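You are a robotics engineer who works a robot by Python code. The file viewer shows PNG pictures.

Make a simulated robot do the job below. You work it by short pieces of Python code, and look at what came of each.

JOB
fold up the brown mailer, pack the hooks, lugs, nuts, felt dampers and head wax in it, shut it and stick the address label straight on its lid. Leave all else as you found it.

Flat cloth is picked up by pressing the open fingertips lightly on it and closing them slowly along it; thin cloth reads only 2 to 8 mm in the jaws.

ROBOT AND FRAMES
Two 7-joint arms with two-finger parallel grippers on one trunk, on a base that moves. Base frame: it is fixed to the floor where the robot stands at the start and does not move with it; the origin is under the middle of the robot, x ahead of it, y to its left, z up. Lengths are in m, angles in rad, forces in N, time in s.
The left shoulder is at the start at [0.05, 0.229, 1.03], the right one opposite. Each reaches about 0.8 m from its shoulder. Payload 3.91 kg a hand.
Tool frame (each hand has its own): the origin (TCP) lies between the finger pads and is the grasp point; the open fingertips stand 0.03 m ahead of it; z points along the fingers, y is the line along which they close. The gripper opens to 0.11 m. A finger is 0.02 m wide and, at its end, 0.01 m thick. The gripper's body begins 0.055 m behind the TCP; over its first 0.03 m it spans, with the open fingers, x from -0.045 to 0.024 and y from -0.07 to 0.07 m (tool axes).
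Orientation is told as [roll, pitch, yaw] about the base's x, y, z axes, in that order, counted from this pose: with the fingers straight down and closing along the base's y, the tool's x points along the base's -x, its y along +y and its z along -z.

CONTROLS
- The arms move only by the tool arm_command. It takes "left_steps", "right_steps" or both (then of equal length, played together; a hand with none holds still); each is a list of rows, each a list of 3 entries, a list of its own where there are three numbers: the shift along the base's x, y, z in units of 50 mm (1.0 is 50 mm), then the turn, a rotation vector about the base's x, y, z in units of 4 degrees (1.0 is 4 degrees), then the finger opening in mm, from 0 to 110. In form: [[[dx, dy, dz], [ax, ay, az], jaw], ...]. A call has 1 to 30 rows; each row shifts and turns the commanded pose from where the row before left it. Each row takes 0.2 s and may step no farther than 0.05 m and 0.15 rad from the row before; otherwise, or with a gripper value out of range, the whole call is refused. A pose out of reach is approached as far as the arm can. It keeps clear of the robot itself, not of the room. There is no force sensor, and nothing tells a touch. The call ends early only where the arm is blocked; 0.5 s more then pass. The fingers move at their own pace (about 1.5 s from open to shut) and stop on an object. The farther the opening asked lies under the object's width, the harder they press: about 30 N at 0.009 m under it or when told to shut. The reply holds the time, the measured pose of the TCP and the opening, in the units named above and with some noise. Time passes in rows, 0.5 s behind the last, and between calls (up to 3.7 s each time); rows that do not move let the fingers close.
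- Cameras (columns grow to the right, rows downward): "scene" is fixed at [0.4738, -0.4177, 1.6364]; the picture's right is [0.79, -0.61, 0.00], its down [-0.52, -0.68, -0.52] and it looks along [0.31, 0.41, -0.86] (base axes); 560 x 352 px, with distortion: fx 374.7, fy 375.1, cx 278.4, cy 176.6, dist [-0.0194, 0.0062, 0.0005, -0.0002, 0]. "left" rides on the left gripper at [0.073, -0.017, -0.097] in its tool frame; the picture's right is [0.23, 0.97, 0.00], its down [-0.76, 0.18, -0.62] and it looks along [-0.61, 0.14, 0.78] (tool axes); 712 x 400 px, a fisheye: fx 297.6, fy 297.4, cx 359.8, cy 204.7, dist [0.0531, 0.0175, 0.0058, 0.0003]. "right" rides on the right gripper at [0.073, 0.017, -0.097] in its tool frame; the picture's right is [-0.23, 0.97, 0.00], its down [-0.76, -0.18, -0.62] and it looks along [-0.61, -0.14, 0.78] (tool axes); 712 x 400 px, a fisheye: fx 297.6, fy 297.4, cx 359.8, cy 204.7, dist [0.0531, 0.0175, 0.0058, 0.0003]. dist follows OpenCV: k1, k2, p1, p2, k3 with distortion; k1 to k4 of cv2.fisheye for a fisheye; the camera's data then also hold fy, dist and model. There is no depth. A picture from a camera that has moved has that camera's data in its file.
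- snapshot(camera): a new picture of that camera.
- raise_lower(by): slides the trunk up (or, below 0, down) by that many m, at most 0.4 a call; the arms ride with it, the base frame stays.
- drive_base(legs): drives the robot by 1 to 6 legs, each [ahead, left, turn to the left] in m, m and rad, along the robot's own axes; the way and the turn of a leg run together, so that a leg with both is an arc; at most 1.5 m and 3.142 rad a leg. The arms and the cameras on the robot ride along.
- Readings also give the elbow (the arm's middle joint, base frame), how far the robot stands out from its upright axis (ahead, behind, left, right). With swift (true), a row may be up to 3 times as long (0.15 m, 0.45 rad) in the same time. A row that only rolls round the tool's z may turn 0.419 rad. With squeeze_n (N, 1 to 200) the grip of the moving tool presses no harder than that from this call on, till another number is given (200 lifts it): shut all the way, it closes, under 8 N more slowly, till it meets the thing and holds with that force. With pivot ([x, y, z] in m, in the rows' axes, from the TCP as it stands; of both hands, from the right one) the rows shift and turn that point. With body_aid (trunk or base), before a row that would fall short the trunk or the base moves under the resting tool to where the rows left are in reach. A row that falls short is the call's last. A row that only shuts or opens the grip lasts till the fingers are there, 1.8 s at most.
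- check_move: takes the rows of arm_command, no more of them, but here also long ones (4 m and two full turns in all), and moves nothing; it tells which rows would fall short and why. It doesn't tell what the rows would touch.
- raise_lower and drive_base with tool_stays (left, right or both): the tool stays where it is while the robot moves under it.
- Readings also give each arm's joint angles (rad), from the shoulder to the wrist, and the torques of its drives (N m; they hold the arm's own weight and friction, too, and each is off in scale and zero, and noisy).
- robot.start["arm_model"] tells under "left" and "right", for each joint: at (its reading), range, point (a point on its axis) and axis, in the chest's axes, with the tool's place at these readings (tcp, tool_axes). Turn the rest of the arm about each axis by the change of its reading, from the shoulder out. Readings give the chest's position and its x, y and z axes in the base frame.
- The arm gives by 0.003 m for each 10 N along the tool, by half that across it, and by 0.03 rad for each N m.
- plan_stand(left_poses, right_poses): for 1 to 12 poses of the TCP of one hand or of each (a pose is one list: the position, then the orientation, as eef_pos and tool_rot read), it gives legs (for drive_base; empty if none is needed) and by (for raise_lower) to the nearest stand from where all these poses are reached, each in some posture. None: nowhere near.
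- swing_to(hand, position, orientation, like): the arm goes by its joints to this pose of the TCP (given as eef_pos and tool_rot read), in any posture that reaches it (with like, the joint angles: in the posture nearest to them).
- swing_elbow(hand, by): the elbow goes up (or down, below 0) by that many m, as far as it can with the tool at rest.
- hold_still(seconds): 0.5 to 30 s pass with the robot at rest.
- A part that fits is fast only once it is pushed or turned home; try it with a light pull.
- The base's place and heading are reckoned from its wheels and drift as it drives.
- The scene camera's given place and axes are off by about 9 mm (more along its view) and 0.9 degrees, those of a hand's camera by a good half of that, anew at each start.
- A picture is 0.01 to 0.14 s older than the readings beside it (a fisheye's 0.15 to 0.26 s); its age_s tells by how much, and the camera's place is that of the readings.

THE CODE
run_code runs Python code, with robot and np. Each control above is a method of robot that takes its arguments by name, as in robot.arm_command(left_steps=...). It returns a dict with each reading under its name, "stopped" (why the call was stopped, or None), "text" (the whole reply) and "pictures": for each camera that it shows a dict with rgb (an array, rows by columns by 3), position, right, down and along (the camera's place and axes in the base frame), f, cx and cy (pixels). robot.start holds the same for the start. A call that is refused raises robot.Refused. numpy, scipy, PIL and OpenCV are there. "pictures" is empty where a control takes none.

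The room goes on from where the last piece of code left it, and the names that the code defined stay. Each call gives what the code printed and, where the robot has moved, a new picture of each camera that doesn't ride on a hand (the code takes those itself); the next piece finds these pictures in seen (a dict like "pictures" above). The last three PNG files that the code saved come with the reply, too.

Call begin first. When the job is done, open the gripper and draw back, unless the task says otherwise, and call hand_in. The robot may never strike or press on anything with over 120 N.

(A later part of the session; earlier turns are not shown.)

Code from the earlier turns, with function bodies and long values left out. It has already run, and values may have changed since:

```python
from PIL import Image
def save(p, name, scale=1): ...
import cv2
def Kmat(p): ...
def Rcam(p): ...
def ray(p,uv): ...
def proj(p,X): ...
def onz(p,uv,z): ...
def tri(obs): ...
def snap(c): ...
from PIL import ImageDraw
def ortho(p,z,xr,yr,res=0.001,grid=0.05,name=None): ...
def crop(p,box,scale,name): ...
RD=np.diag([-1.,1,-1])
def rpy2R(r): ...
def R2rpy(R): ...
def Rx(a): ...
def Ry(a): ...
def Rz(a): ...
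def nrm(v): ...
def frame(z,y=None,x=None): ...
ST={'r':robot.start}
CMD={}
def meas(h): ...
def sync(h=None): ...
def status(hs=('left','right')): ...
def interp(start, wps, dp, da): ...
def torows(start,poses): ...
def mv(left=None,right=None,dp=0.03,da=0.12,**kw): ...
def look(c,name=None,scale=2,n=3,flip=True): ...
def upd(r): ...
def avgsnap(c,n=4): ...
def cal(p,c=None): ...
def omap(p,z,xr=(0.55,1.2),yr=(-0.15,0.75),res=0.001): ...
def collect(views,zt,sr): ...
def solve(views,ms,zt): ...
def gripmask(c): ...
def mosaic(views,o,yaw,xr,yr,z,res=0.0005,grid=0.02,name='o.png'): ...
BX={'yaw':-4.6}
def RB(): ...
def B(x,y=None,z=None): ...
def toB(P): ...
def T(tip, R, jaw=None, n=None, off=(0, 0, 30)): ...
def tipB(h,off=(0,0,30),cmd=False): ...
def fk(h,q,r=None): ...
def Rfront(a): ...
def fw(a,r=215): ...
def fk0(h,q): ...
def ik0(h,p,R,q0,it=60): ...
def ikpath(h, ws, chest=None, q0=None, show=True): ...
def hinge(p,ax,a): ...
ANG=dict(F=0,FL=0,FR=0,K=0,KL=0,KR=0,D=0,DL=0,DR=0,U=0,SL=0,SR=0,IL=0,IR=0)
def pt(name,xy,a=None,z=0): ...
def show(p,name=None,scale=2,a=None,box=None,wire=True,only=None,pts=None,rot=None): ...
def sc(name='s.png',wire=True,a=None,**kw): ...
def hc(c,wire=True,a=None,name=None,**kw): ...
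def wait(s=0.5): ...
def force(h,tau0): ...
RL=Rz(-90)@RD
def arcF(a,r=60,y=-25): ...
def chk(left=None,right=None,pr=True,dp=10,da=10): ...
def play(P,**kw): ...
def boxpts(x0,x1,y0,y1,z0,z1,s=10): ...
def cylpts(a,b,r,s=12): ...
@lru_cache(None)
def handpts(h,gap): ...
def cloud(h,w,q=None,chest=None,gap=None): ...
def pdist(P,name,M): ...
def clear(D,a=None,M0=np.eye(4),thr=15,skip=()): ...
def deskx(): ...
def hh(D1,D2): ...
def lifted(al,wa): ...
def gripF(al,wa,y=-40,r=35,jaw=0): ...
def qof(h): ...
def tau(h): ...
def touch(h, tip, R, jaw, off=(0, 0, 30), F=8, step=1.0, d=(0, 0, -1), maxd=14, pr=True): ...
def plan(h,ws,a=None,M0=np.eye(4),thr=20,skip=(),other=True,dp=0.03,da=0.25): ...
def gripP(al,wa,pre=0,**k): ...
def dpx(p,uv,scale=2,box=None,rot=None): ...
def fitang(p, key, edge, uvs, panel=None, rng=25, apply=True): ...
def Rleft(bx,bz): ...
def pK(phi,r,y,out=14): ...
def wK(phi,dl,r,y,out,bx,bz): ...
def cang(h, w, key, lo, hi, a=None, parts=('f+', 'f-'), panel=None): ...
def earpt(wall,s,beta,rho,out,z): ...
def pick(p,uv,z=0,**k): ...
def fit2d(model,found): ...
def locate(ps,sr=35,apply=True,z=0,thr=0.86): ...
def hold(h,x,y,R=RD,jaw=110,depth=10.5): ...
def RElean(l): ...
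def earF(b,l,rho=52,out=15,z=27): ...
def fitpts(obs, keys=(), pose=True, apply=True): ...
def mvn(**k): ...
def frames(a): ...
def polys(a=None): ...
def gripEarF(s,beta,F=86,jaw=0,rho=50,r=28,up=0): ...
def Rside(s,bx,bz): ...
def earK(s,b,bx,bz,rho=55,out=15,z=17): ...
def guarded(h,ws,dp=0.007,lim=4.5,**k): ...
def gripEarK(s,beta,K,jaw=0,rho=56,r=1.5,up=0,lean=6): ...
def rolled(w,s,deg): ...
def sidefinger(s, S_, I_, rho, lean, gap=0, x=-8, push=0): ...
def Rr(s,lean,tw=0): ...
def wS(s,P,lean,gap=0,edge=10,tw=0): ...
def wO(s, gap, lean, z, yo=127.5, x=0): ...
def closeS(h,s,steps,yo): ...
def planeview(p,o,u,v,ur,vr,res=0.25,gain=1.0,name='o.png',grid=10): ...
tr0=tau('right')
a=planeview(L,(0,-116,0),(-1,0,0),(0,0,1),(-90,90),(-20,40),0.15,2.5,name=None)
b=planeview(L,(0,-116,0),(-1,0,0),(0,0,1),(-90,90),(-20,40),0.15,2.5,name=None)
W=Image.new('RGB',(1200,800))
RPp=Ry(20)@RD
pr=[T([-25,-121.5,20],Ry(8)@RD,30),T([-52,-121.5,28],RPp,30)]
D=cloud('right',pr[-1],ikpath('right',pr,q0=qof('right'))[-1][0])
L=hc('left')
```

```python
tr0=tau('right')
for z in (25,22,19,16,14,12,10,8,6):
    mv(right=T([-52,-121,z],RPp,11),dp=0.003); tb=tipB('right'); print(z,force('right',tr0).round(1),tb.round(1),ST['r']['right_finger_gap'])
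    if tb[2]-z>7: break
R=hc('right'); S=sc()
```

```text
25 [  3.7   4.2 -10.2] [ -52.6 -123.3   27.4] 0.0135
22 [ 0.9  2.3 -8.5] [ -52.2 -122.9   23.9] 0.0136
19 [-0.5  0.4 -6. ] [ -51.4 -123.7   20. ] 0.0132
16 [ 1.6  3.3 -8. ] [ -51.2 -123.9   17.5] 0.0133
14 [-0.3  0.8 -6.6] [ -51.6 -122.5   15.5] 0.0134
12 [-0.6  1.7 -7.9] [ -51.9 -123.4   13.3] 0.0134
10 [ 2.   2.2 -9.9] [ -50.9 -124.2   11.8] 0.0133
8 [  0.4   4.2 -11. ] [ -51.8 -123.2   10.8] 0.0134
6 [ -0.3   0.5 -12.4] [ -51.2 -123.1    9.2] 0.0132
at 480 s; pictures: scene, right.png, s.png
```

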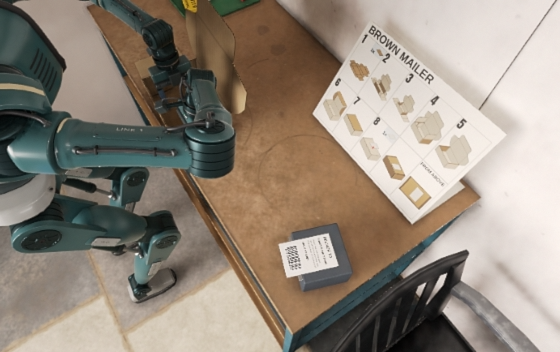

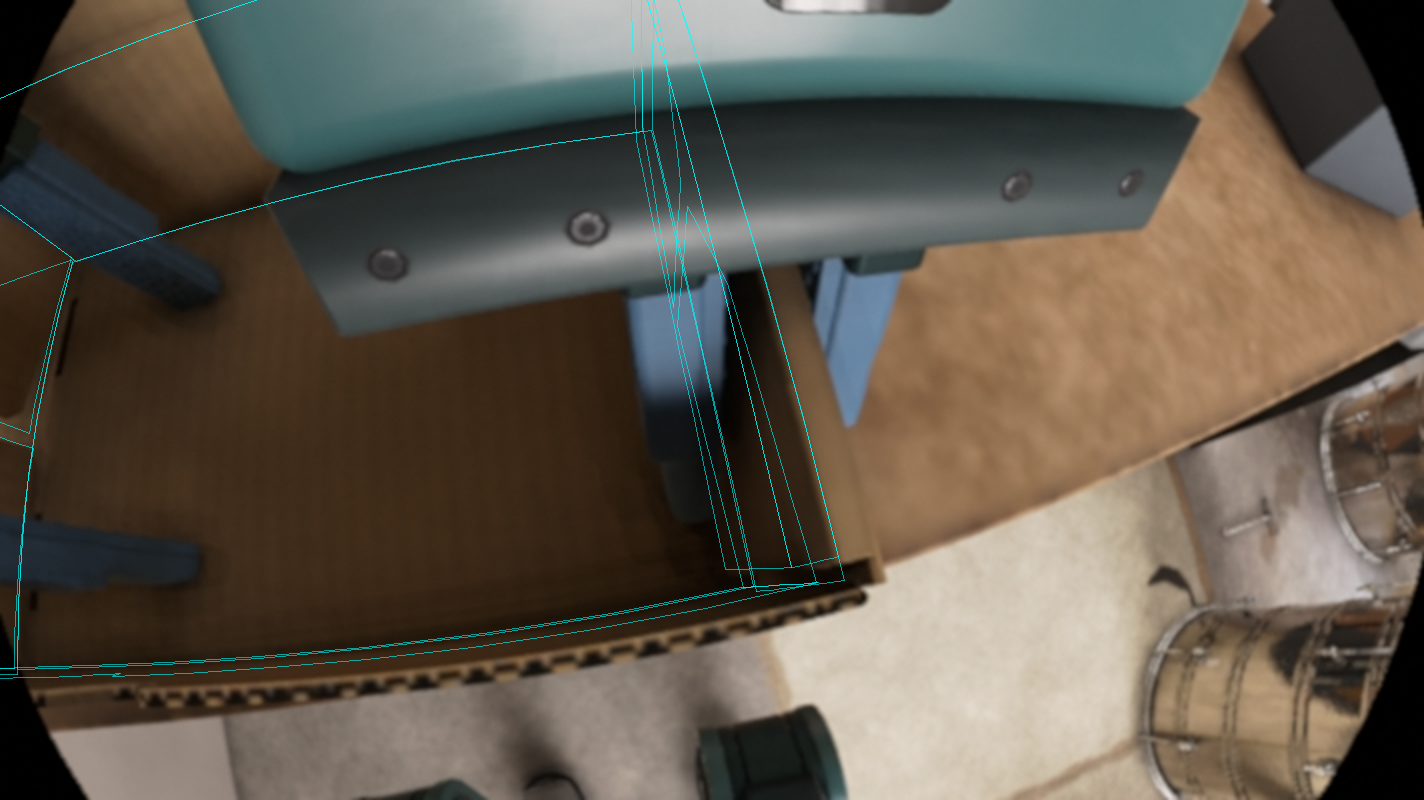

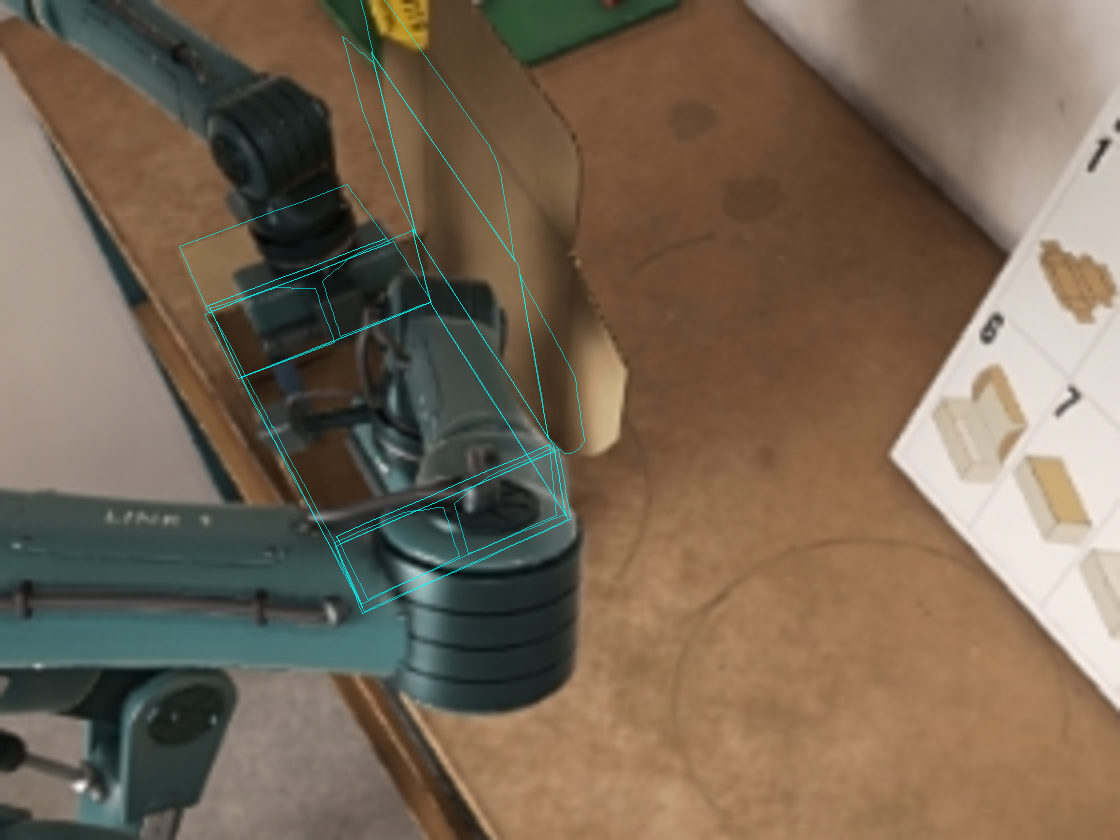

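```python
mv(right=T([-52,-124.5,9],RPp,14),dp=0.003)
RPp=Ry(27)@RD
mv(right=T([-54,-124.5,22],RPp,14),dp=0.004,da=0.04)
mv(right=(None,None,10)); wait(0.7); status(['right'])
tr0=tau('right')
for z in (20,18,16,14,12,10,8,6,4):
    mv(right=T([-54,-124.5,z],RPp,10),dp=0.003); tb=tipB('right'); print(z,force('right',tr0).round(1),tb.round(1),ST['r']['right_finger_gap'])
    if tb[2]-z>7: break
R=hc('right'); S=sc()
```

```text
right pos [0.6487 0.1941 0.8112] rpy [ 0.2 26.5 -7.2] gap 11.1 err mm [-0.1 -0.2 -1.5] rerr [ 0.1 -0.5  0.2] 
    q [1.407, 0.572, -1.902, 1.737, -1.335, 1.351, -2.004] tau [7.8, -0.9, 7.56, 2.23, 0.62, -0.35, -0.02] elb [0.6037, -0.0616, 1.0984]
t 483.2 stopped None chest [0.3179, 0.3431, 1.1486]
20 [ 1.5  1.7 -5.7] [ -53.9 -124.6   20.2] 0.0112
18 [ 1.5  1.8 -8.4] [ -53.5 -125.9   19.6] 0.0116
16 [  1.6   1.4 -10.2] [ -53.8 -124.8   18.3] 0.0116
14 [  3.3   1.4 -13. ] [ -53.5 -125.2   16.5] 0.0117
12 [  2.1   2.3 -17.2] [ -52.9 -125.1   16. ] 0.0114
10 [  1.8   2.  -19.5] [ -53.1 -126.    16.6] 0.0115
8 [  2.7   1.2 -20.8] [ -52.  -124.9   14. ] 0.0115
6 [  6.7   4.  -27.3] [ -51.9 -124.7   13.6] 0.0117
at 487 s; pictures: scene, right.png, s.png
```

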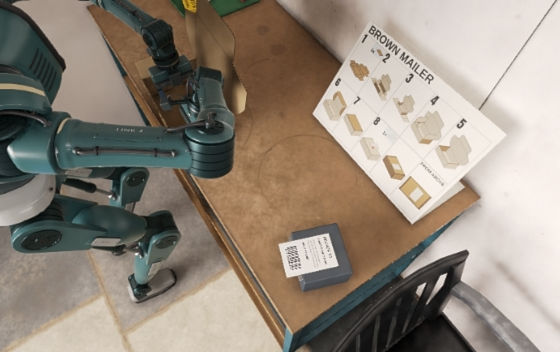

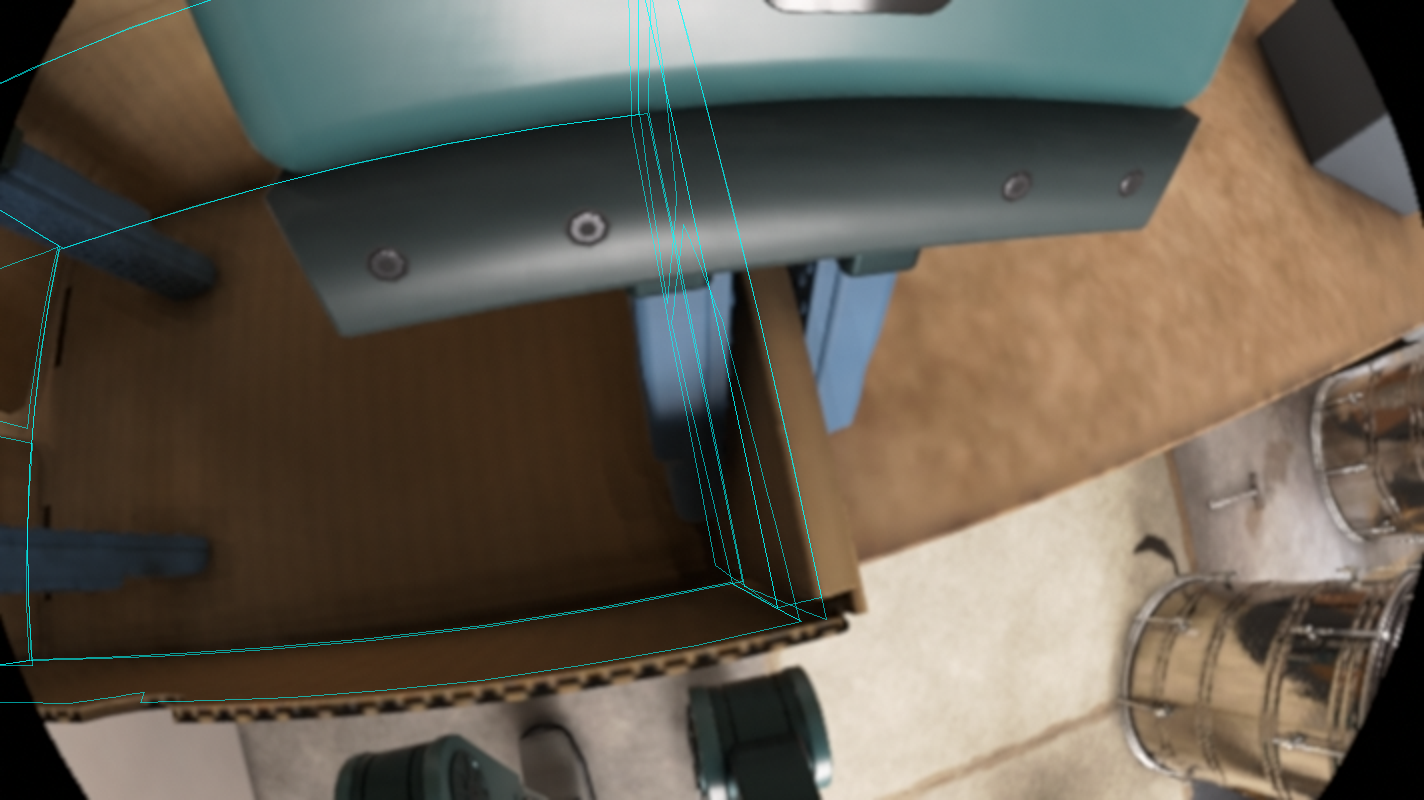

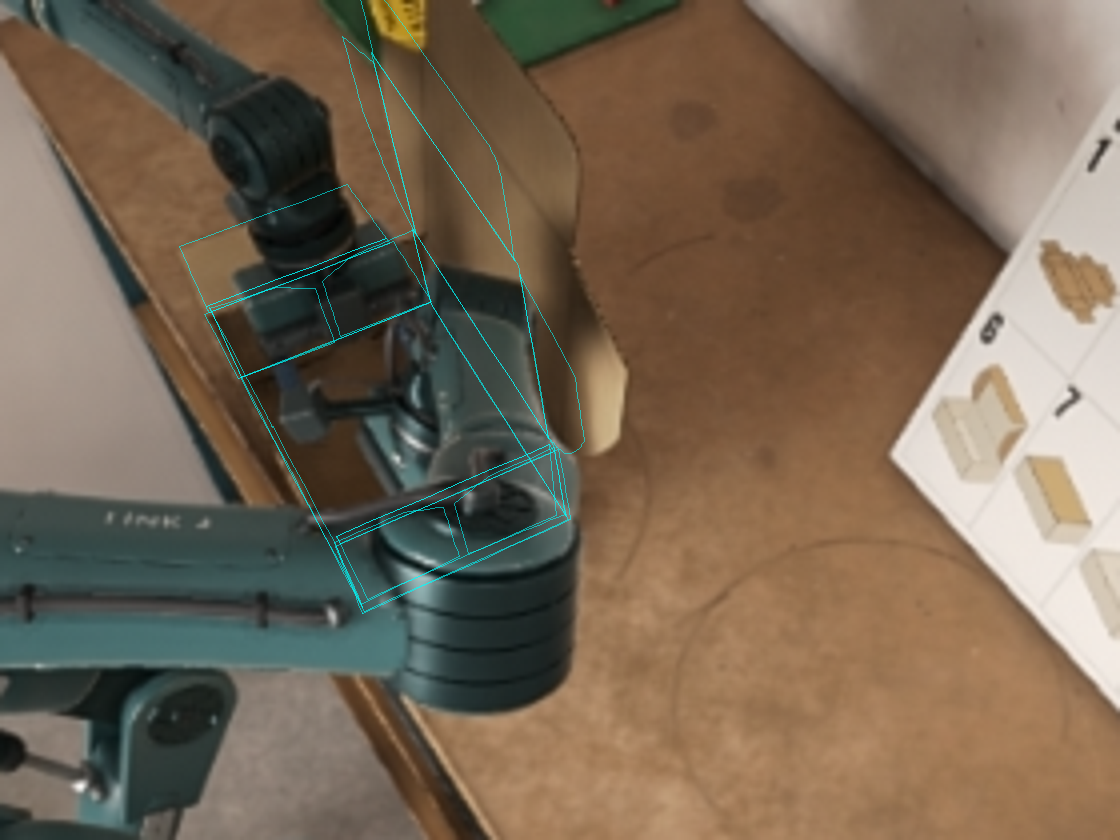

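```python
mv(right=(None,None,0),squeeze_n=20); wait(1); print(tipB('right').round(1),ST['r']['right_finger_gap'])
mv(right=(None,None,14)); wait(0.5); mv(right=(None,None,36)); wait(0.5); print(tipB('right').round(1))
R=hc('right',name='r1.png',wire=False)
mv(right=T([-54,-124.5,24],RPp,36),dp=0.004); wait(0.7)
R=hc('right',wire=False)
```

```text
[ -51.3 -124.6   13.8] 0.01
[ -50.3 -123.2   12.5]
at 493 s; pictures: scene, r1.png, right.png
```

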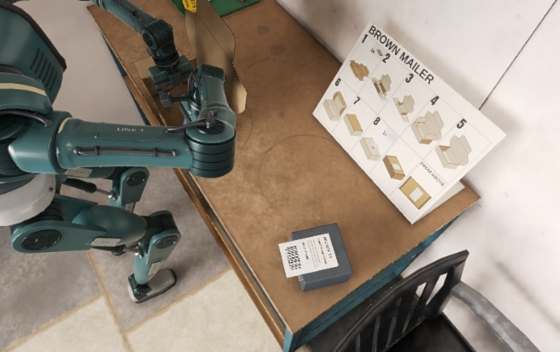

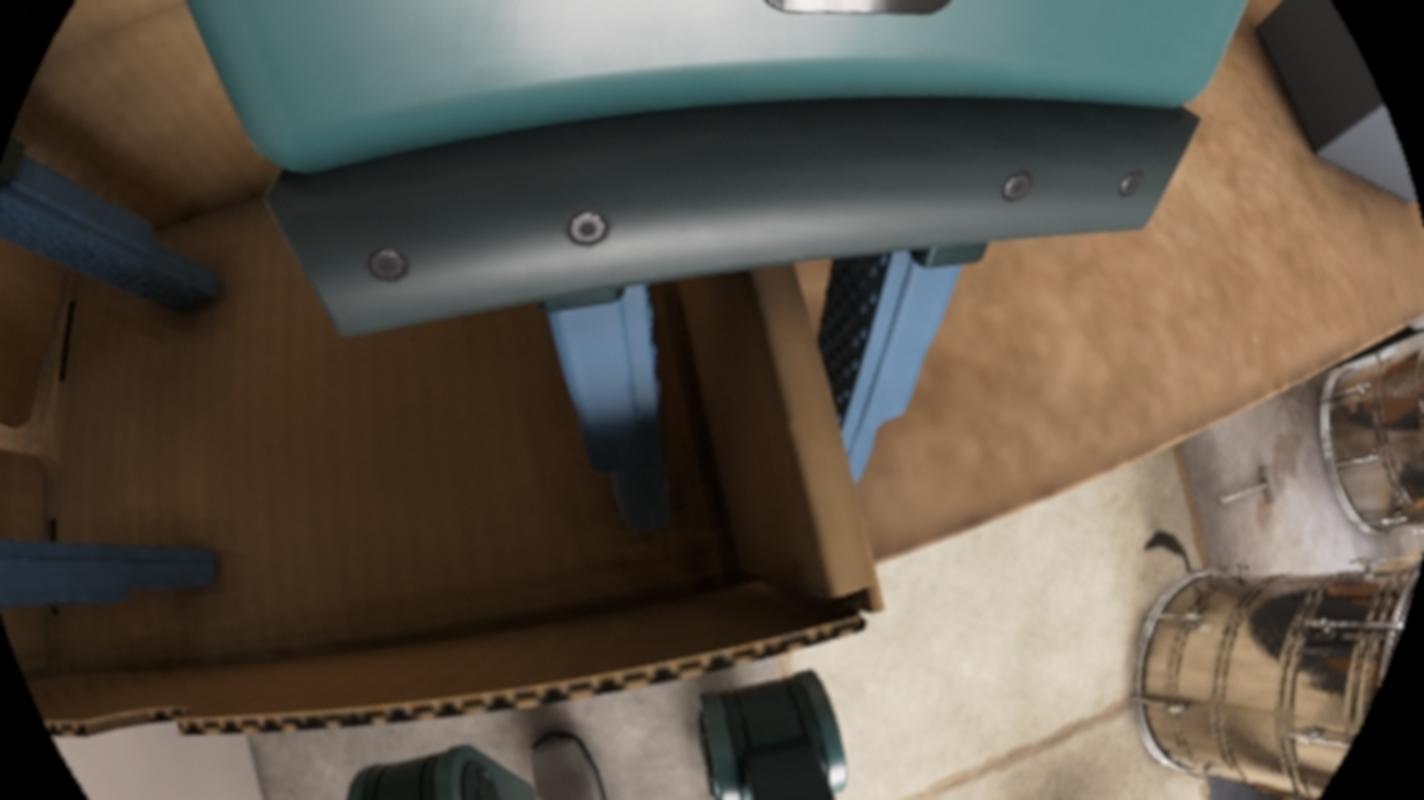

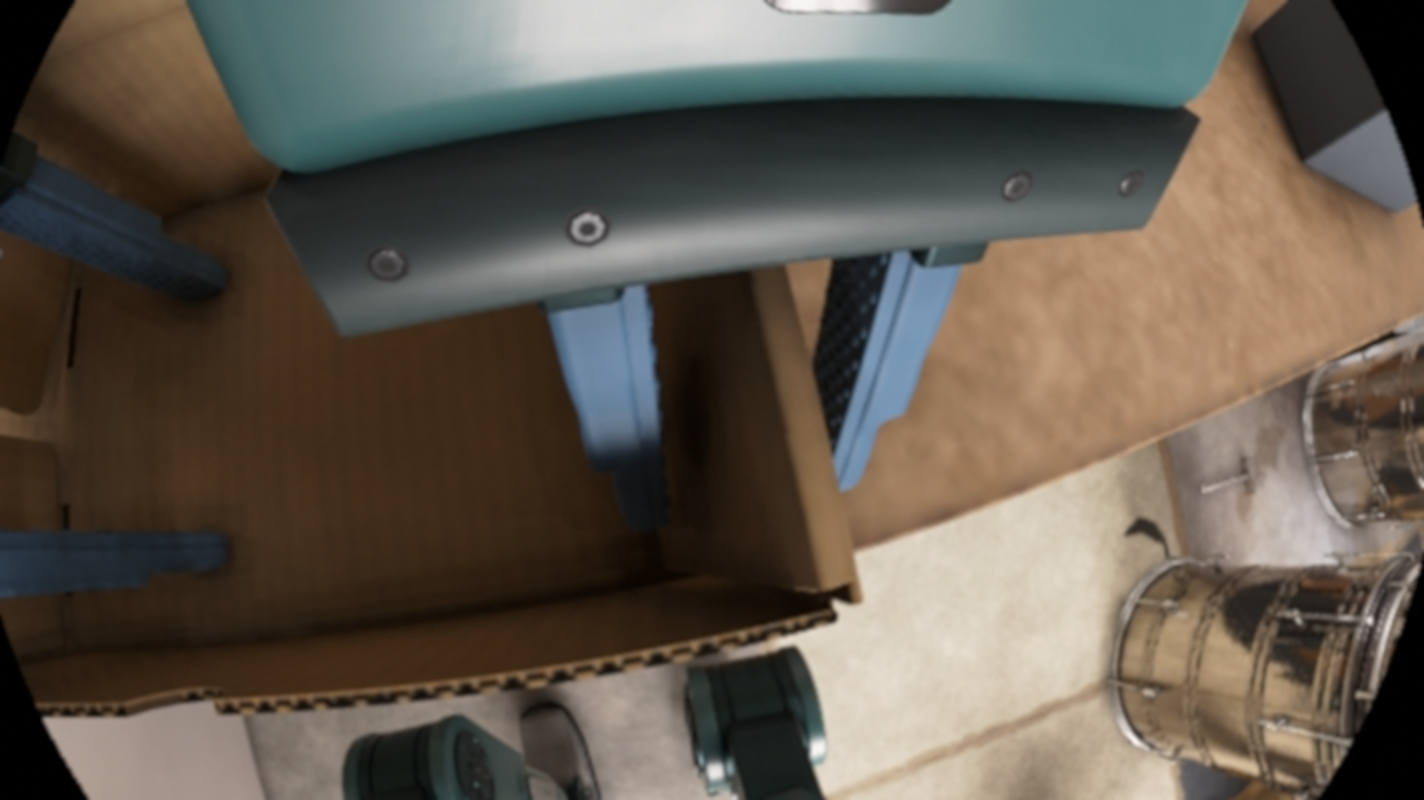

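```python
BX['o']=B(0,-2.5,0); ANG.update(K=84,D=-4,F=87,KL=97)
mv(right=T([-54,-122,22],RPp,36),dp=0.004); mv(right=(None,None,20)); mv(right=(None,None,10.5),squeeze_n=12); wait(1)
mv(left=T([-5,42,20],Rx(-12)@RL,80),dp=0.012)
pl=[T([-5,20,45],Rx(-20)@RL,100),T([-5,-25,42],Rx(-30)@RL,100)]
if plan('left',pl,thr=8): mv(left=pl,dp=0.02)
wait()
def edgeview(): return planeview(avgsnap('left',8),(0,-116,0),(-1,0,0),(0,0,1),(-90,90),(-12,25),0.15,2.5,name=None,grid=5)
ims=[edgeview()]
tr0=tau('right')
for z in (16,11,6):
    mv(right=T([-54,-122,z],RPp,10.5),dp=0.003); tb=tipB('right'); print(z,force('right',tr0).round(1),tb.round(1),ST['r']['right_finger_gap']); ims.append(edgeview())
def stack(ims,name='w.png'):
    W=Image.new('RGB',(ims[0].width,sum(i.height for i in ims))); y=0
    for i in ims: W.paste(i,(0,y)); y+=i.height
    W.save(name)
stack(ims); L=hc('left')
```

```text
every row is in reach
16 [ 1.7  0.5 -8. ] [ -52.9 -121.1   18.2] 0.0104
11 [  0.7  -0.8 -12.5] [ -50.9 -122.3   15. ] 0.0104
6 [  1.    1.9 -21.3] [ -50.9 -122.4   13. ] 0.0107
at 502 s; pictures: scene, w.png, left.png
```

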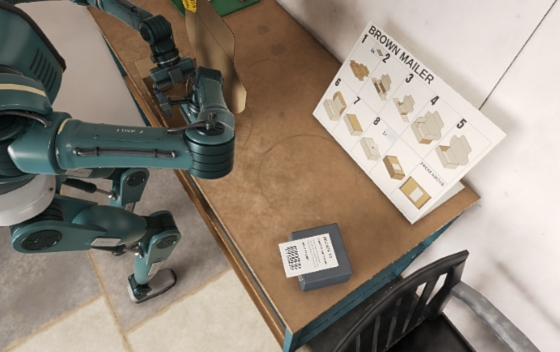

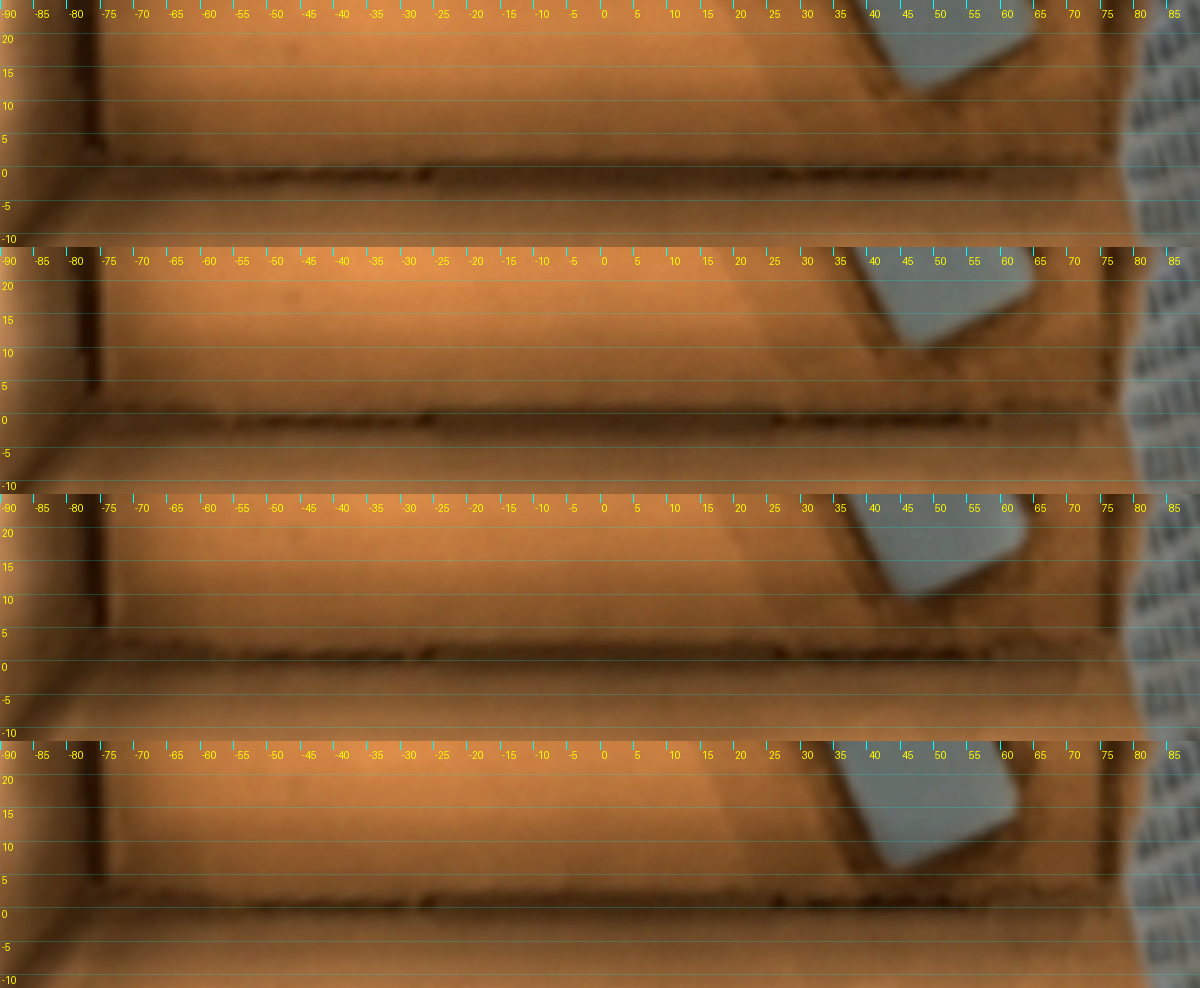

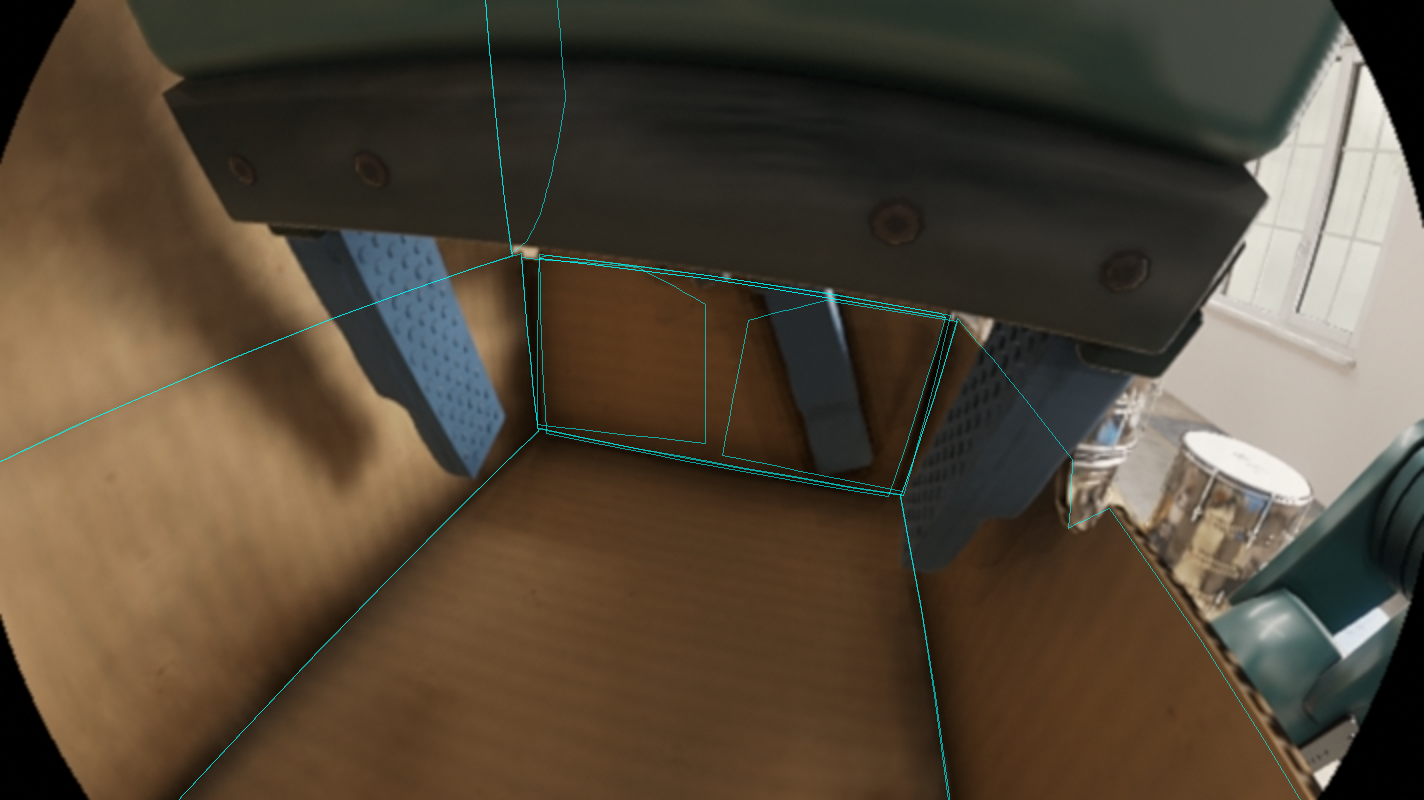

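```python
import inspect
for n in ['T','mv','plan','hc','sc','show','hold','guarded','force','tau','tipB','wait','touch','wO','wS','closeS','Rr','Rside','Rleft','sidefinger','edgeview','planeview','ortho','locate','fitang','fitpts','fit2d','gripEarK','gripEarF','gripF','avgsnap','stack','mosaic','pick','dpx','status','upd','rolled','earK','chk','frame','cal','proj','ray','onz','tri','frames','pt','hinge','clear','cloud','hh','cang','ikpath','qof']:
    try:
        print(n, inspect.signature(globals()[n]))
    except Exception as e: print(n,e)
print(BX, ANG)
status()
```

```text
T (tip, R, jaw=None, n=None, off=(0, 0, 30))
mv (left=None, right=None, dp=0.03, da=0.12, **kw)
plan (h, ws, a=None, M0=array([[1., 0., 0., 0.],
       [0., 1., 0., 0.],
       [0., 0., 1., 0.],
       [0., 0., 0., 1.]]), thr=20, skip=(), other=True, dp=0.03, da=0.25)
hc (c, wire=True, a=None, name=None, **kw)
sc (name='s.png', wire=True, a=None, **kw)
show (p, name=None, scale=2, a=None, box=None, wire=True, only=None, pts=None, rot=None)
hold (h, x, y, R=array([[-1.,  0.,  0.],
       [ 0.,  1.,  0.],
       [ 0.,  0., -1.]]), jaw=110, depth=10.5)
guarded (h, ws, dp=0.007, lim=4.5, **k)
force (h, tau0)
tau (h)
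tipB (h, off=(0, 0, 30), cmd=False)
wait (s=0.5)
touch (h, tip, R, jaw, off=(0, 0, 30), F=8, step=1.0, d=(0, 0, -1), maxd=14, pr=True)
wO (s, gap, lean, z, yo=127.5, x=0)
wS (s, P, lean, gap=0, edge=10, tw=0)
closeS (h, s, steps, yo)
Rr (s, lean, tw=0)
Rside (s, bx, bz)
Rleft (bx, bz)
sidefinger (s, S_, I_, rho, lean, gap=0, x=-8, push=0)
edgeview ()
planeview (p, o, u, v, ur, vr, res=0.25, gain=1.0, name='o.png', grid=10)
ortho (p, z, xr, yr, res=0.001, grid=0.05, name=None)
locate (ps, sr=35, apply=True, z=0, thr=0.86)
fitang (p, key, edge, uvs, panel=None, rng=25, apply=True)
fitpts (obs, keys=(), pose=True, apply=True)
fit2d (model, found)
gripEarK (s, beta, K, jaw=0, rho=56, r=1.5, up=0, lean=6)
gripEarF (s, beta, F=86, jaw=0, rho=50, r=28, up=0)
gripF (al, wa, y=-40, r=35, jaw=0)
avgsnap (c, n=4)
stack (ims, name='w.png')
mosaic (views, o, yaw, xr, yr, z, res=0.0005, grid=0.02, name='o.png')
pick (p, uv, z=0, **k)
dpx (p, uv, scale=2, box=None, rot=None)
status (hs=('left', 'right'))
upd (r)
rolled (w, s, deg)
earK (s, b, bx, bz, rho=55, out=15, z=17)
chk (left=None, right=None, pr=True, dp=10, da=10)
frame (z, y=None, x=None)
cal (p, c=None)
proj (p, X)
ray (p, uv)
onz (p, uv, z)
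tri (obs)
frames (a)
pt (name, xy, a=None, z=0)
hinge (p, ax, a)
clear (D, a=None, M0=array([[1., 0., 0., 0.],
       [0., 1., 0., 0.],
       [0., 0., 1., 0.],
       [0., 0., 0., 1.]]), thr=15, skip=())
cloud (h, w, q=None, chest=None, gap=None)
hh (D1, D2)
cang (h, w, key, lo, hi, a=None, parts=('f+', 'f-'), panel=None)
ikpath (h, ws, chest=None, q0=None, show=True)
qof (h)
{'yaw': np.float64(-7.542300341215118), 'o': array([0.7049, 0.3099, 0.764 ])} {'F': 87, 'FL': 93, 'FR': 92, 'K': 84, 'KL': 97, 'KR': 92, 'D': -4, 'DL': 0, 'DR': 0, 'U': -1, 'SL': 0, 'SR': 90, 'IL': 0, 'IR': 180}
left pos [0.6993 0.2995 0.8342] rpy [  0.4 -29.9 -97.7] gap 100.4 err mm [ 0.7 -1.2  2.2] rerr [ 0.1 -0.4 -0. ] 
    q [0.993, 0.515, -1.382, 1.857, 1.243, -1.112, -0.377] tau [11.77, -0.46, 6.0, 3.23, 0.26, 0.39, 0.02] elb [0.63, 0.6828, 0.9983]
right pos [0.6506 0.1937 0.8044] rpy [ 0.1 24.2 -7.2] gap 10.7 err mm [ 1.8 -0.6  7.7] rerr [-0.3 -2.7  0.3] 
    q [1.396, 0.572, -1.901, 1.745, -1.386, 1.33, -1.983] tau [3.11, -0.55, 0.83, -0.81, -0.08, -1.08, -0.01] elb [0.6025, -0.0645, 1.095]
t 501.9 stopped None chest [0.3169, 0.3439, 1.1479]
at 502 s; pictures: none, as the robot has not moved
```

```python
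pl=hc('left',wire=False,name='l.png'); pr_=hc('right',wire=False,name='r.png'); sc(wire=False)
```

```text
at 502 s; pictures: l.png, r.png, s.png
```

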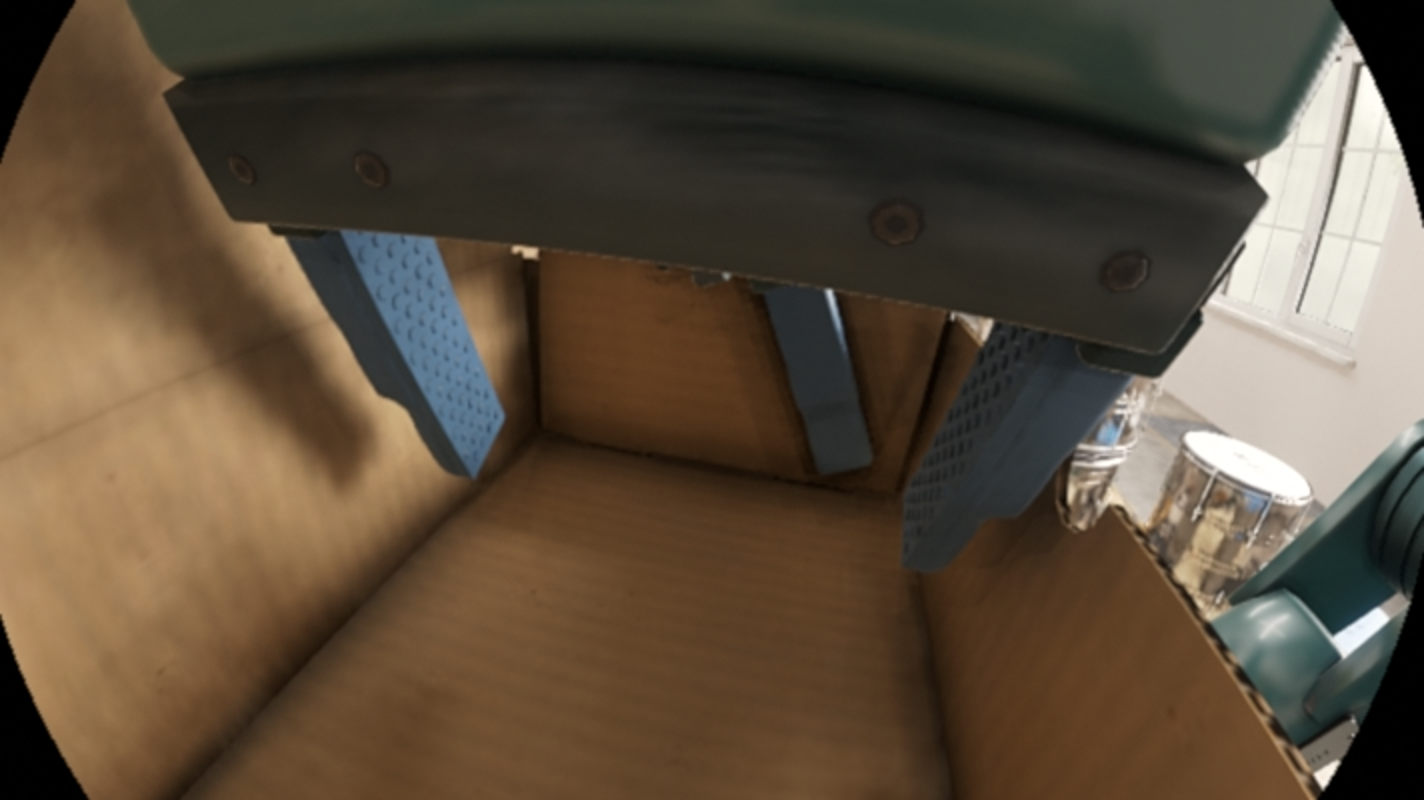

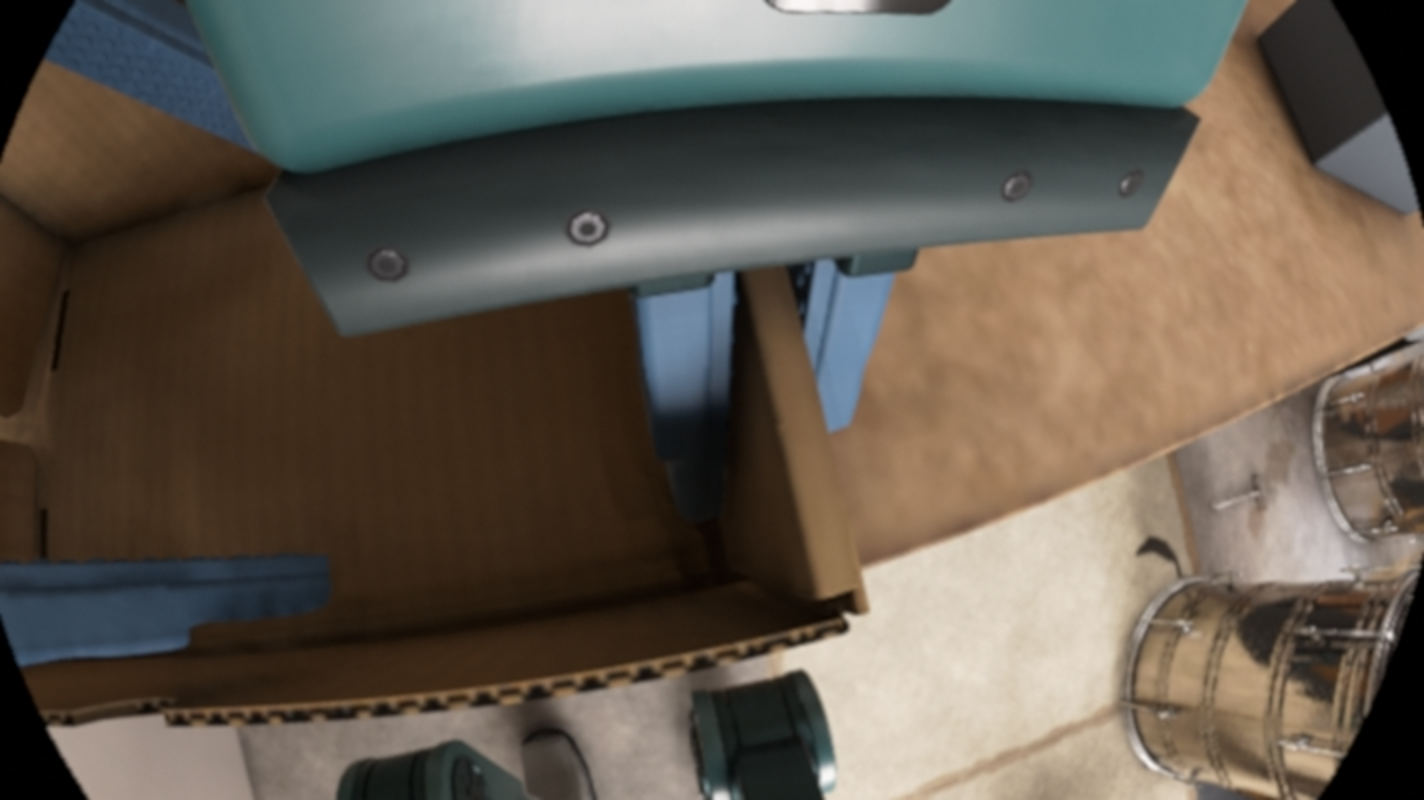

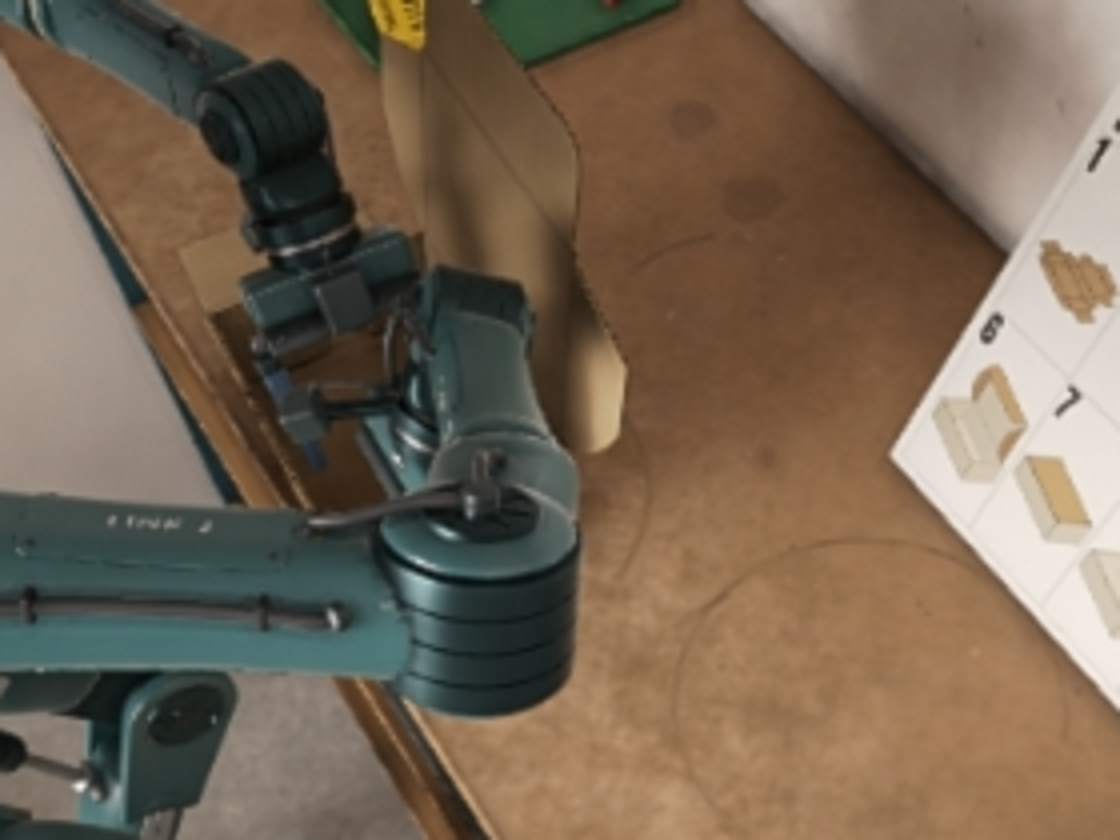

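```python
import cv2
from PIL import Image
pl=avgsnap('left',8); pr_=avgsnap('right',8)
def crop(p,box,scale=8,gain=1.0,gamma=1.0,rot=True):
    im=np.asarray(p['rgb']).astype(np.float32)
    if rot: im=im[::-1,::-1]
    x0,y0,x1,y1=[int(v) for v in box]
    c=im[y0:y1,x0:x1]
    c=cv2.resize(c,None,fx=scale,fy=scale,interpolation=cv2.INTER_CUBIC)
    c=np.clip(c*gain/255,0,1)**gamma*255
    return c.astype(np.uint8)
Image.fromarray(crop(pl,(255,195,465,265),7,gain=2.6)).save('a.png')
Image.fromarray(crop(pr_,(330,230,460,330),9,gain=2.0,gamma=0.8)).save('b.png')
print(toB(cal(pl)['position']),toB(cal(pr_)['position']))
print(tipB('right'),tipB('left'))
```

```text
[-24.7237  93.4981 119.41  ] [-65.0234 -98.1234 163.1165]
[ -50.8542 -122.4007   13.0442] [ -3.991  -26.0171  44.181 ]
at 502 s; pictures: a.png, b.png
```

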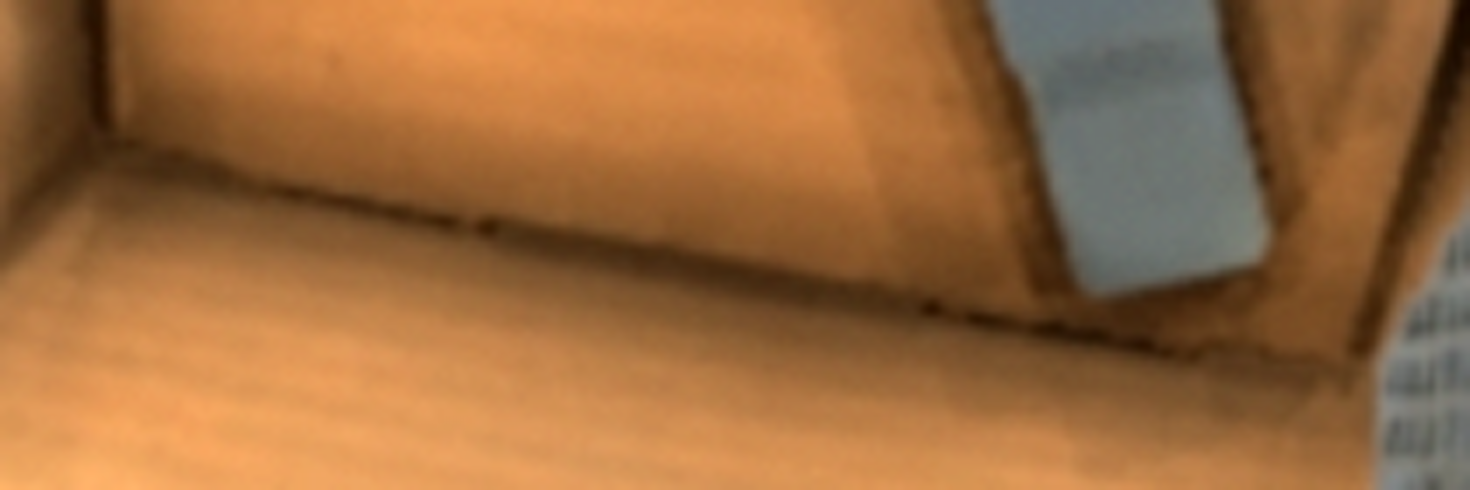

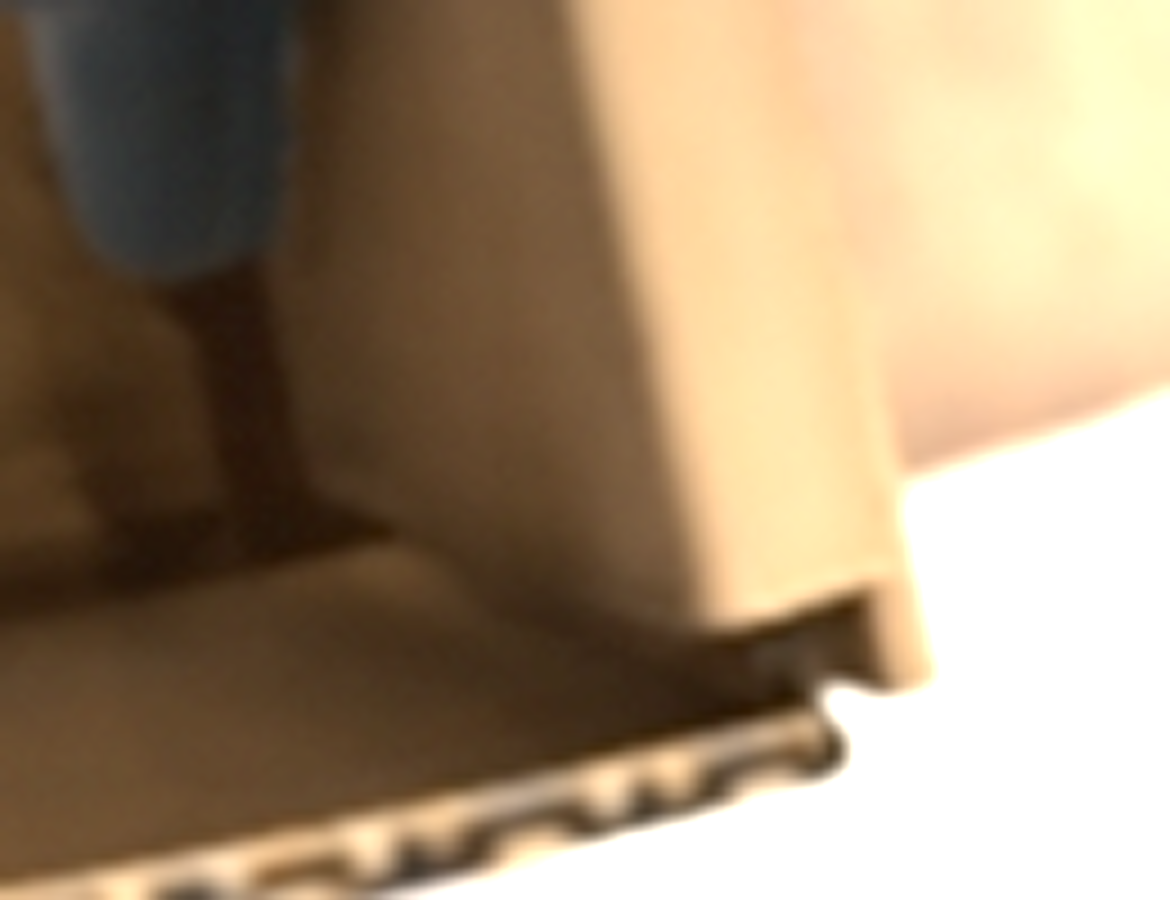

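```python
w=T([0,-38,62],Rx(-38)@RL,100)
plan('left',[w],thr=15)
```

```text
0 [  0. -38.  62.] ik 0.000 mg 0.66 {} (19, 'f+', 'body')
every row is in reach
at 502 s; pictures: scene
```

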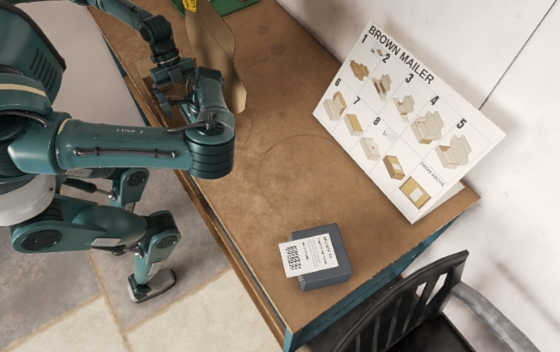

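```python
mv(left=w,dp=0.015,da=0.06); wait(0.6)
pA=avgsnap('left',10)
print(tipB('right'),toB(cal(pA)['position']))
R27=Ry(27)@RD
mv(right=T([-54,-122,15.5],R27,10.5),dp=0.003); wait(0.8)
pB=avgsnap('left',10)
print(tipB('right')); status(('right',))
bx=(235,130,475,300)
a=crop(pA,bx,6,gain=2.2); b=crop(pB,bx,6,gain=2.2)
Image.fromarray(a).save('a.png'); Image.fromarray(b).save('b.png')
d=np.clip(128+(b.astype(int)-a.astype(int))*2.5,0,255).astype(np.uint8); Image.fromarray(d).save('d.png')
```

```text
[ -50.7813 -122.1893   12.9442] [-18.744   91.3841 120.8517]
[ -52.783  -122.6142   17.1477]
right pos [0.6493 0.1936 0.8082] rpy [ 0.2 25.6 -7.2] gap 10.5 err mm [ 0.5 -0.7  2. ] rerr [-0.  -1.4  0.2] 
    q [1.396, 0.572, -1.892, 1.738, -1.36, 1.347, -1.993] tau [6.38, 0.12, 4.57, 0.99, 0.31, 0.14, -0.05] elb [0.6045, -0.0623, 1.0921]
t 506.2 stopped None chest [0.3181, 0.3438, 1.1468]
at 506 s; pictures: scene, a.png, b.png, d.png
```

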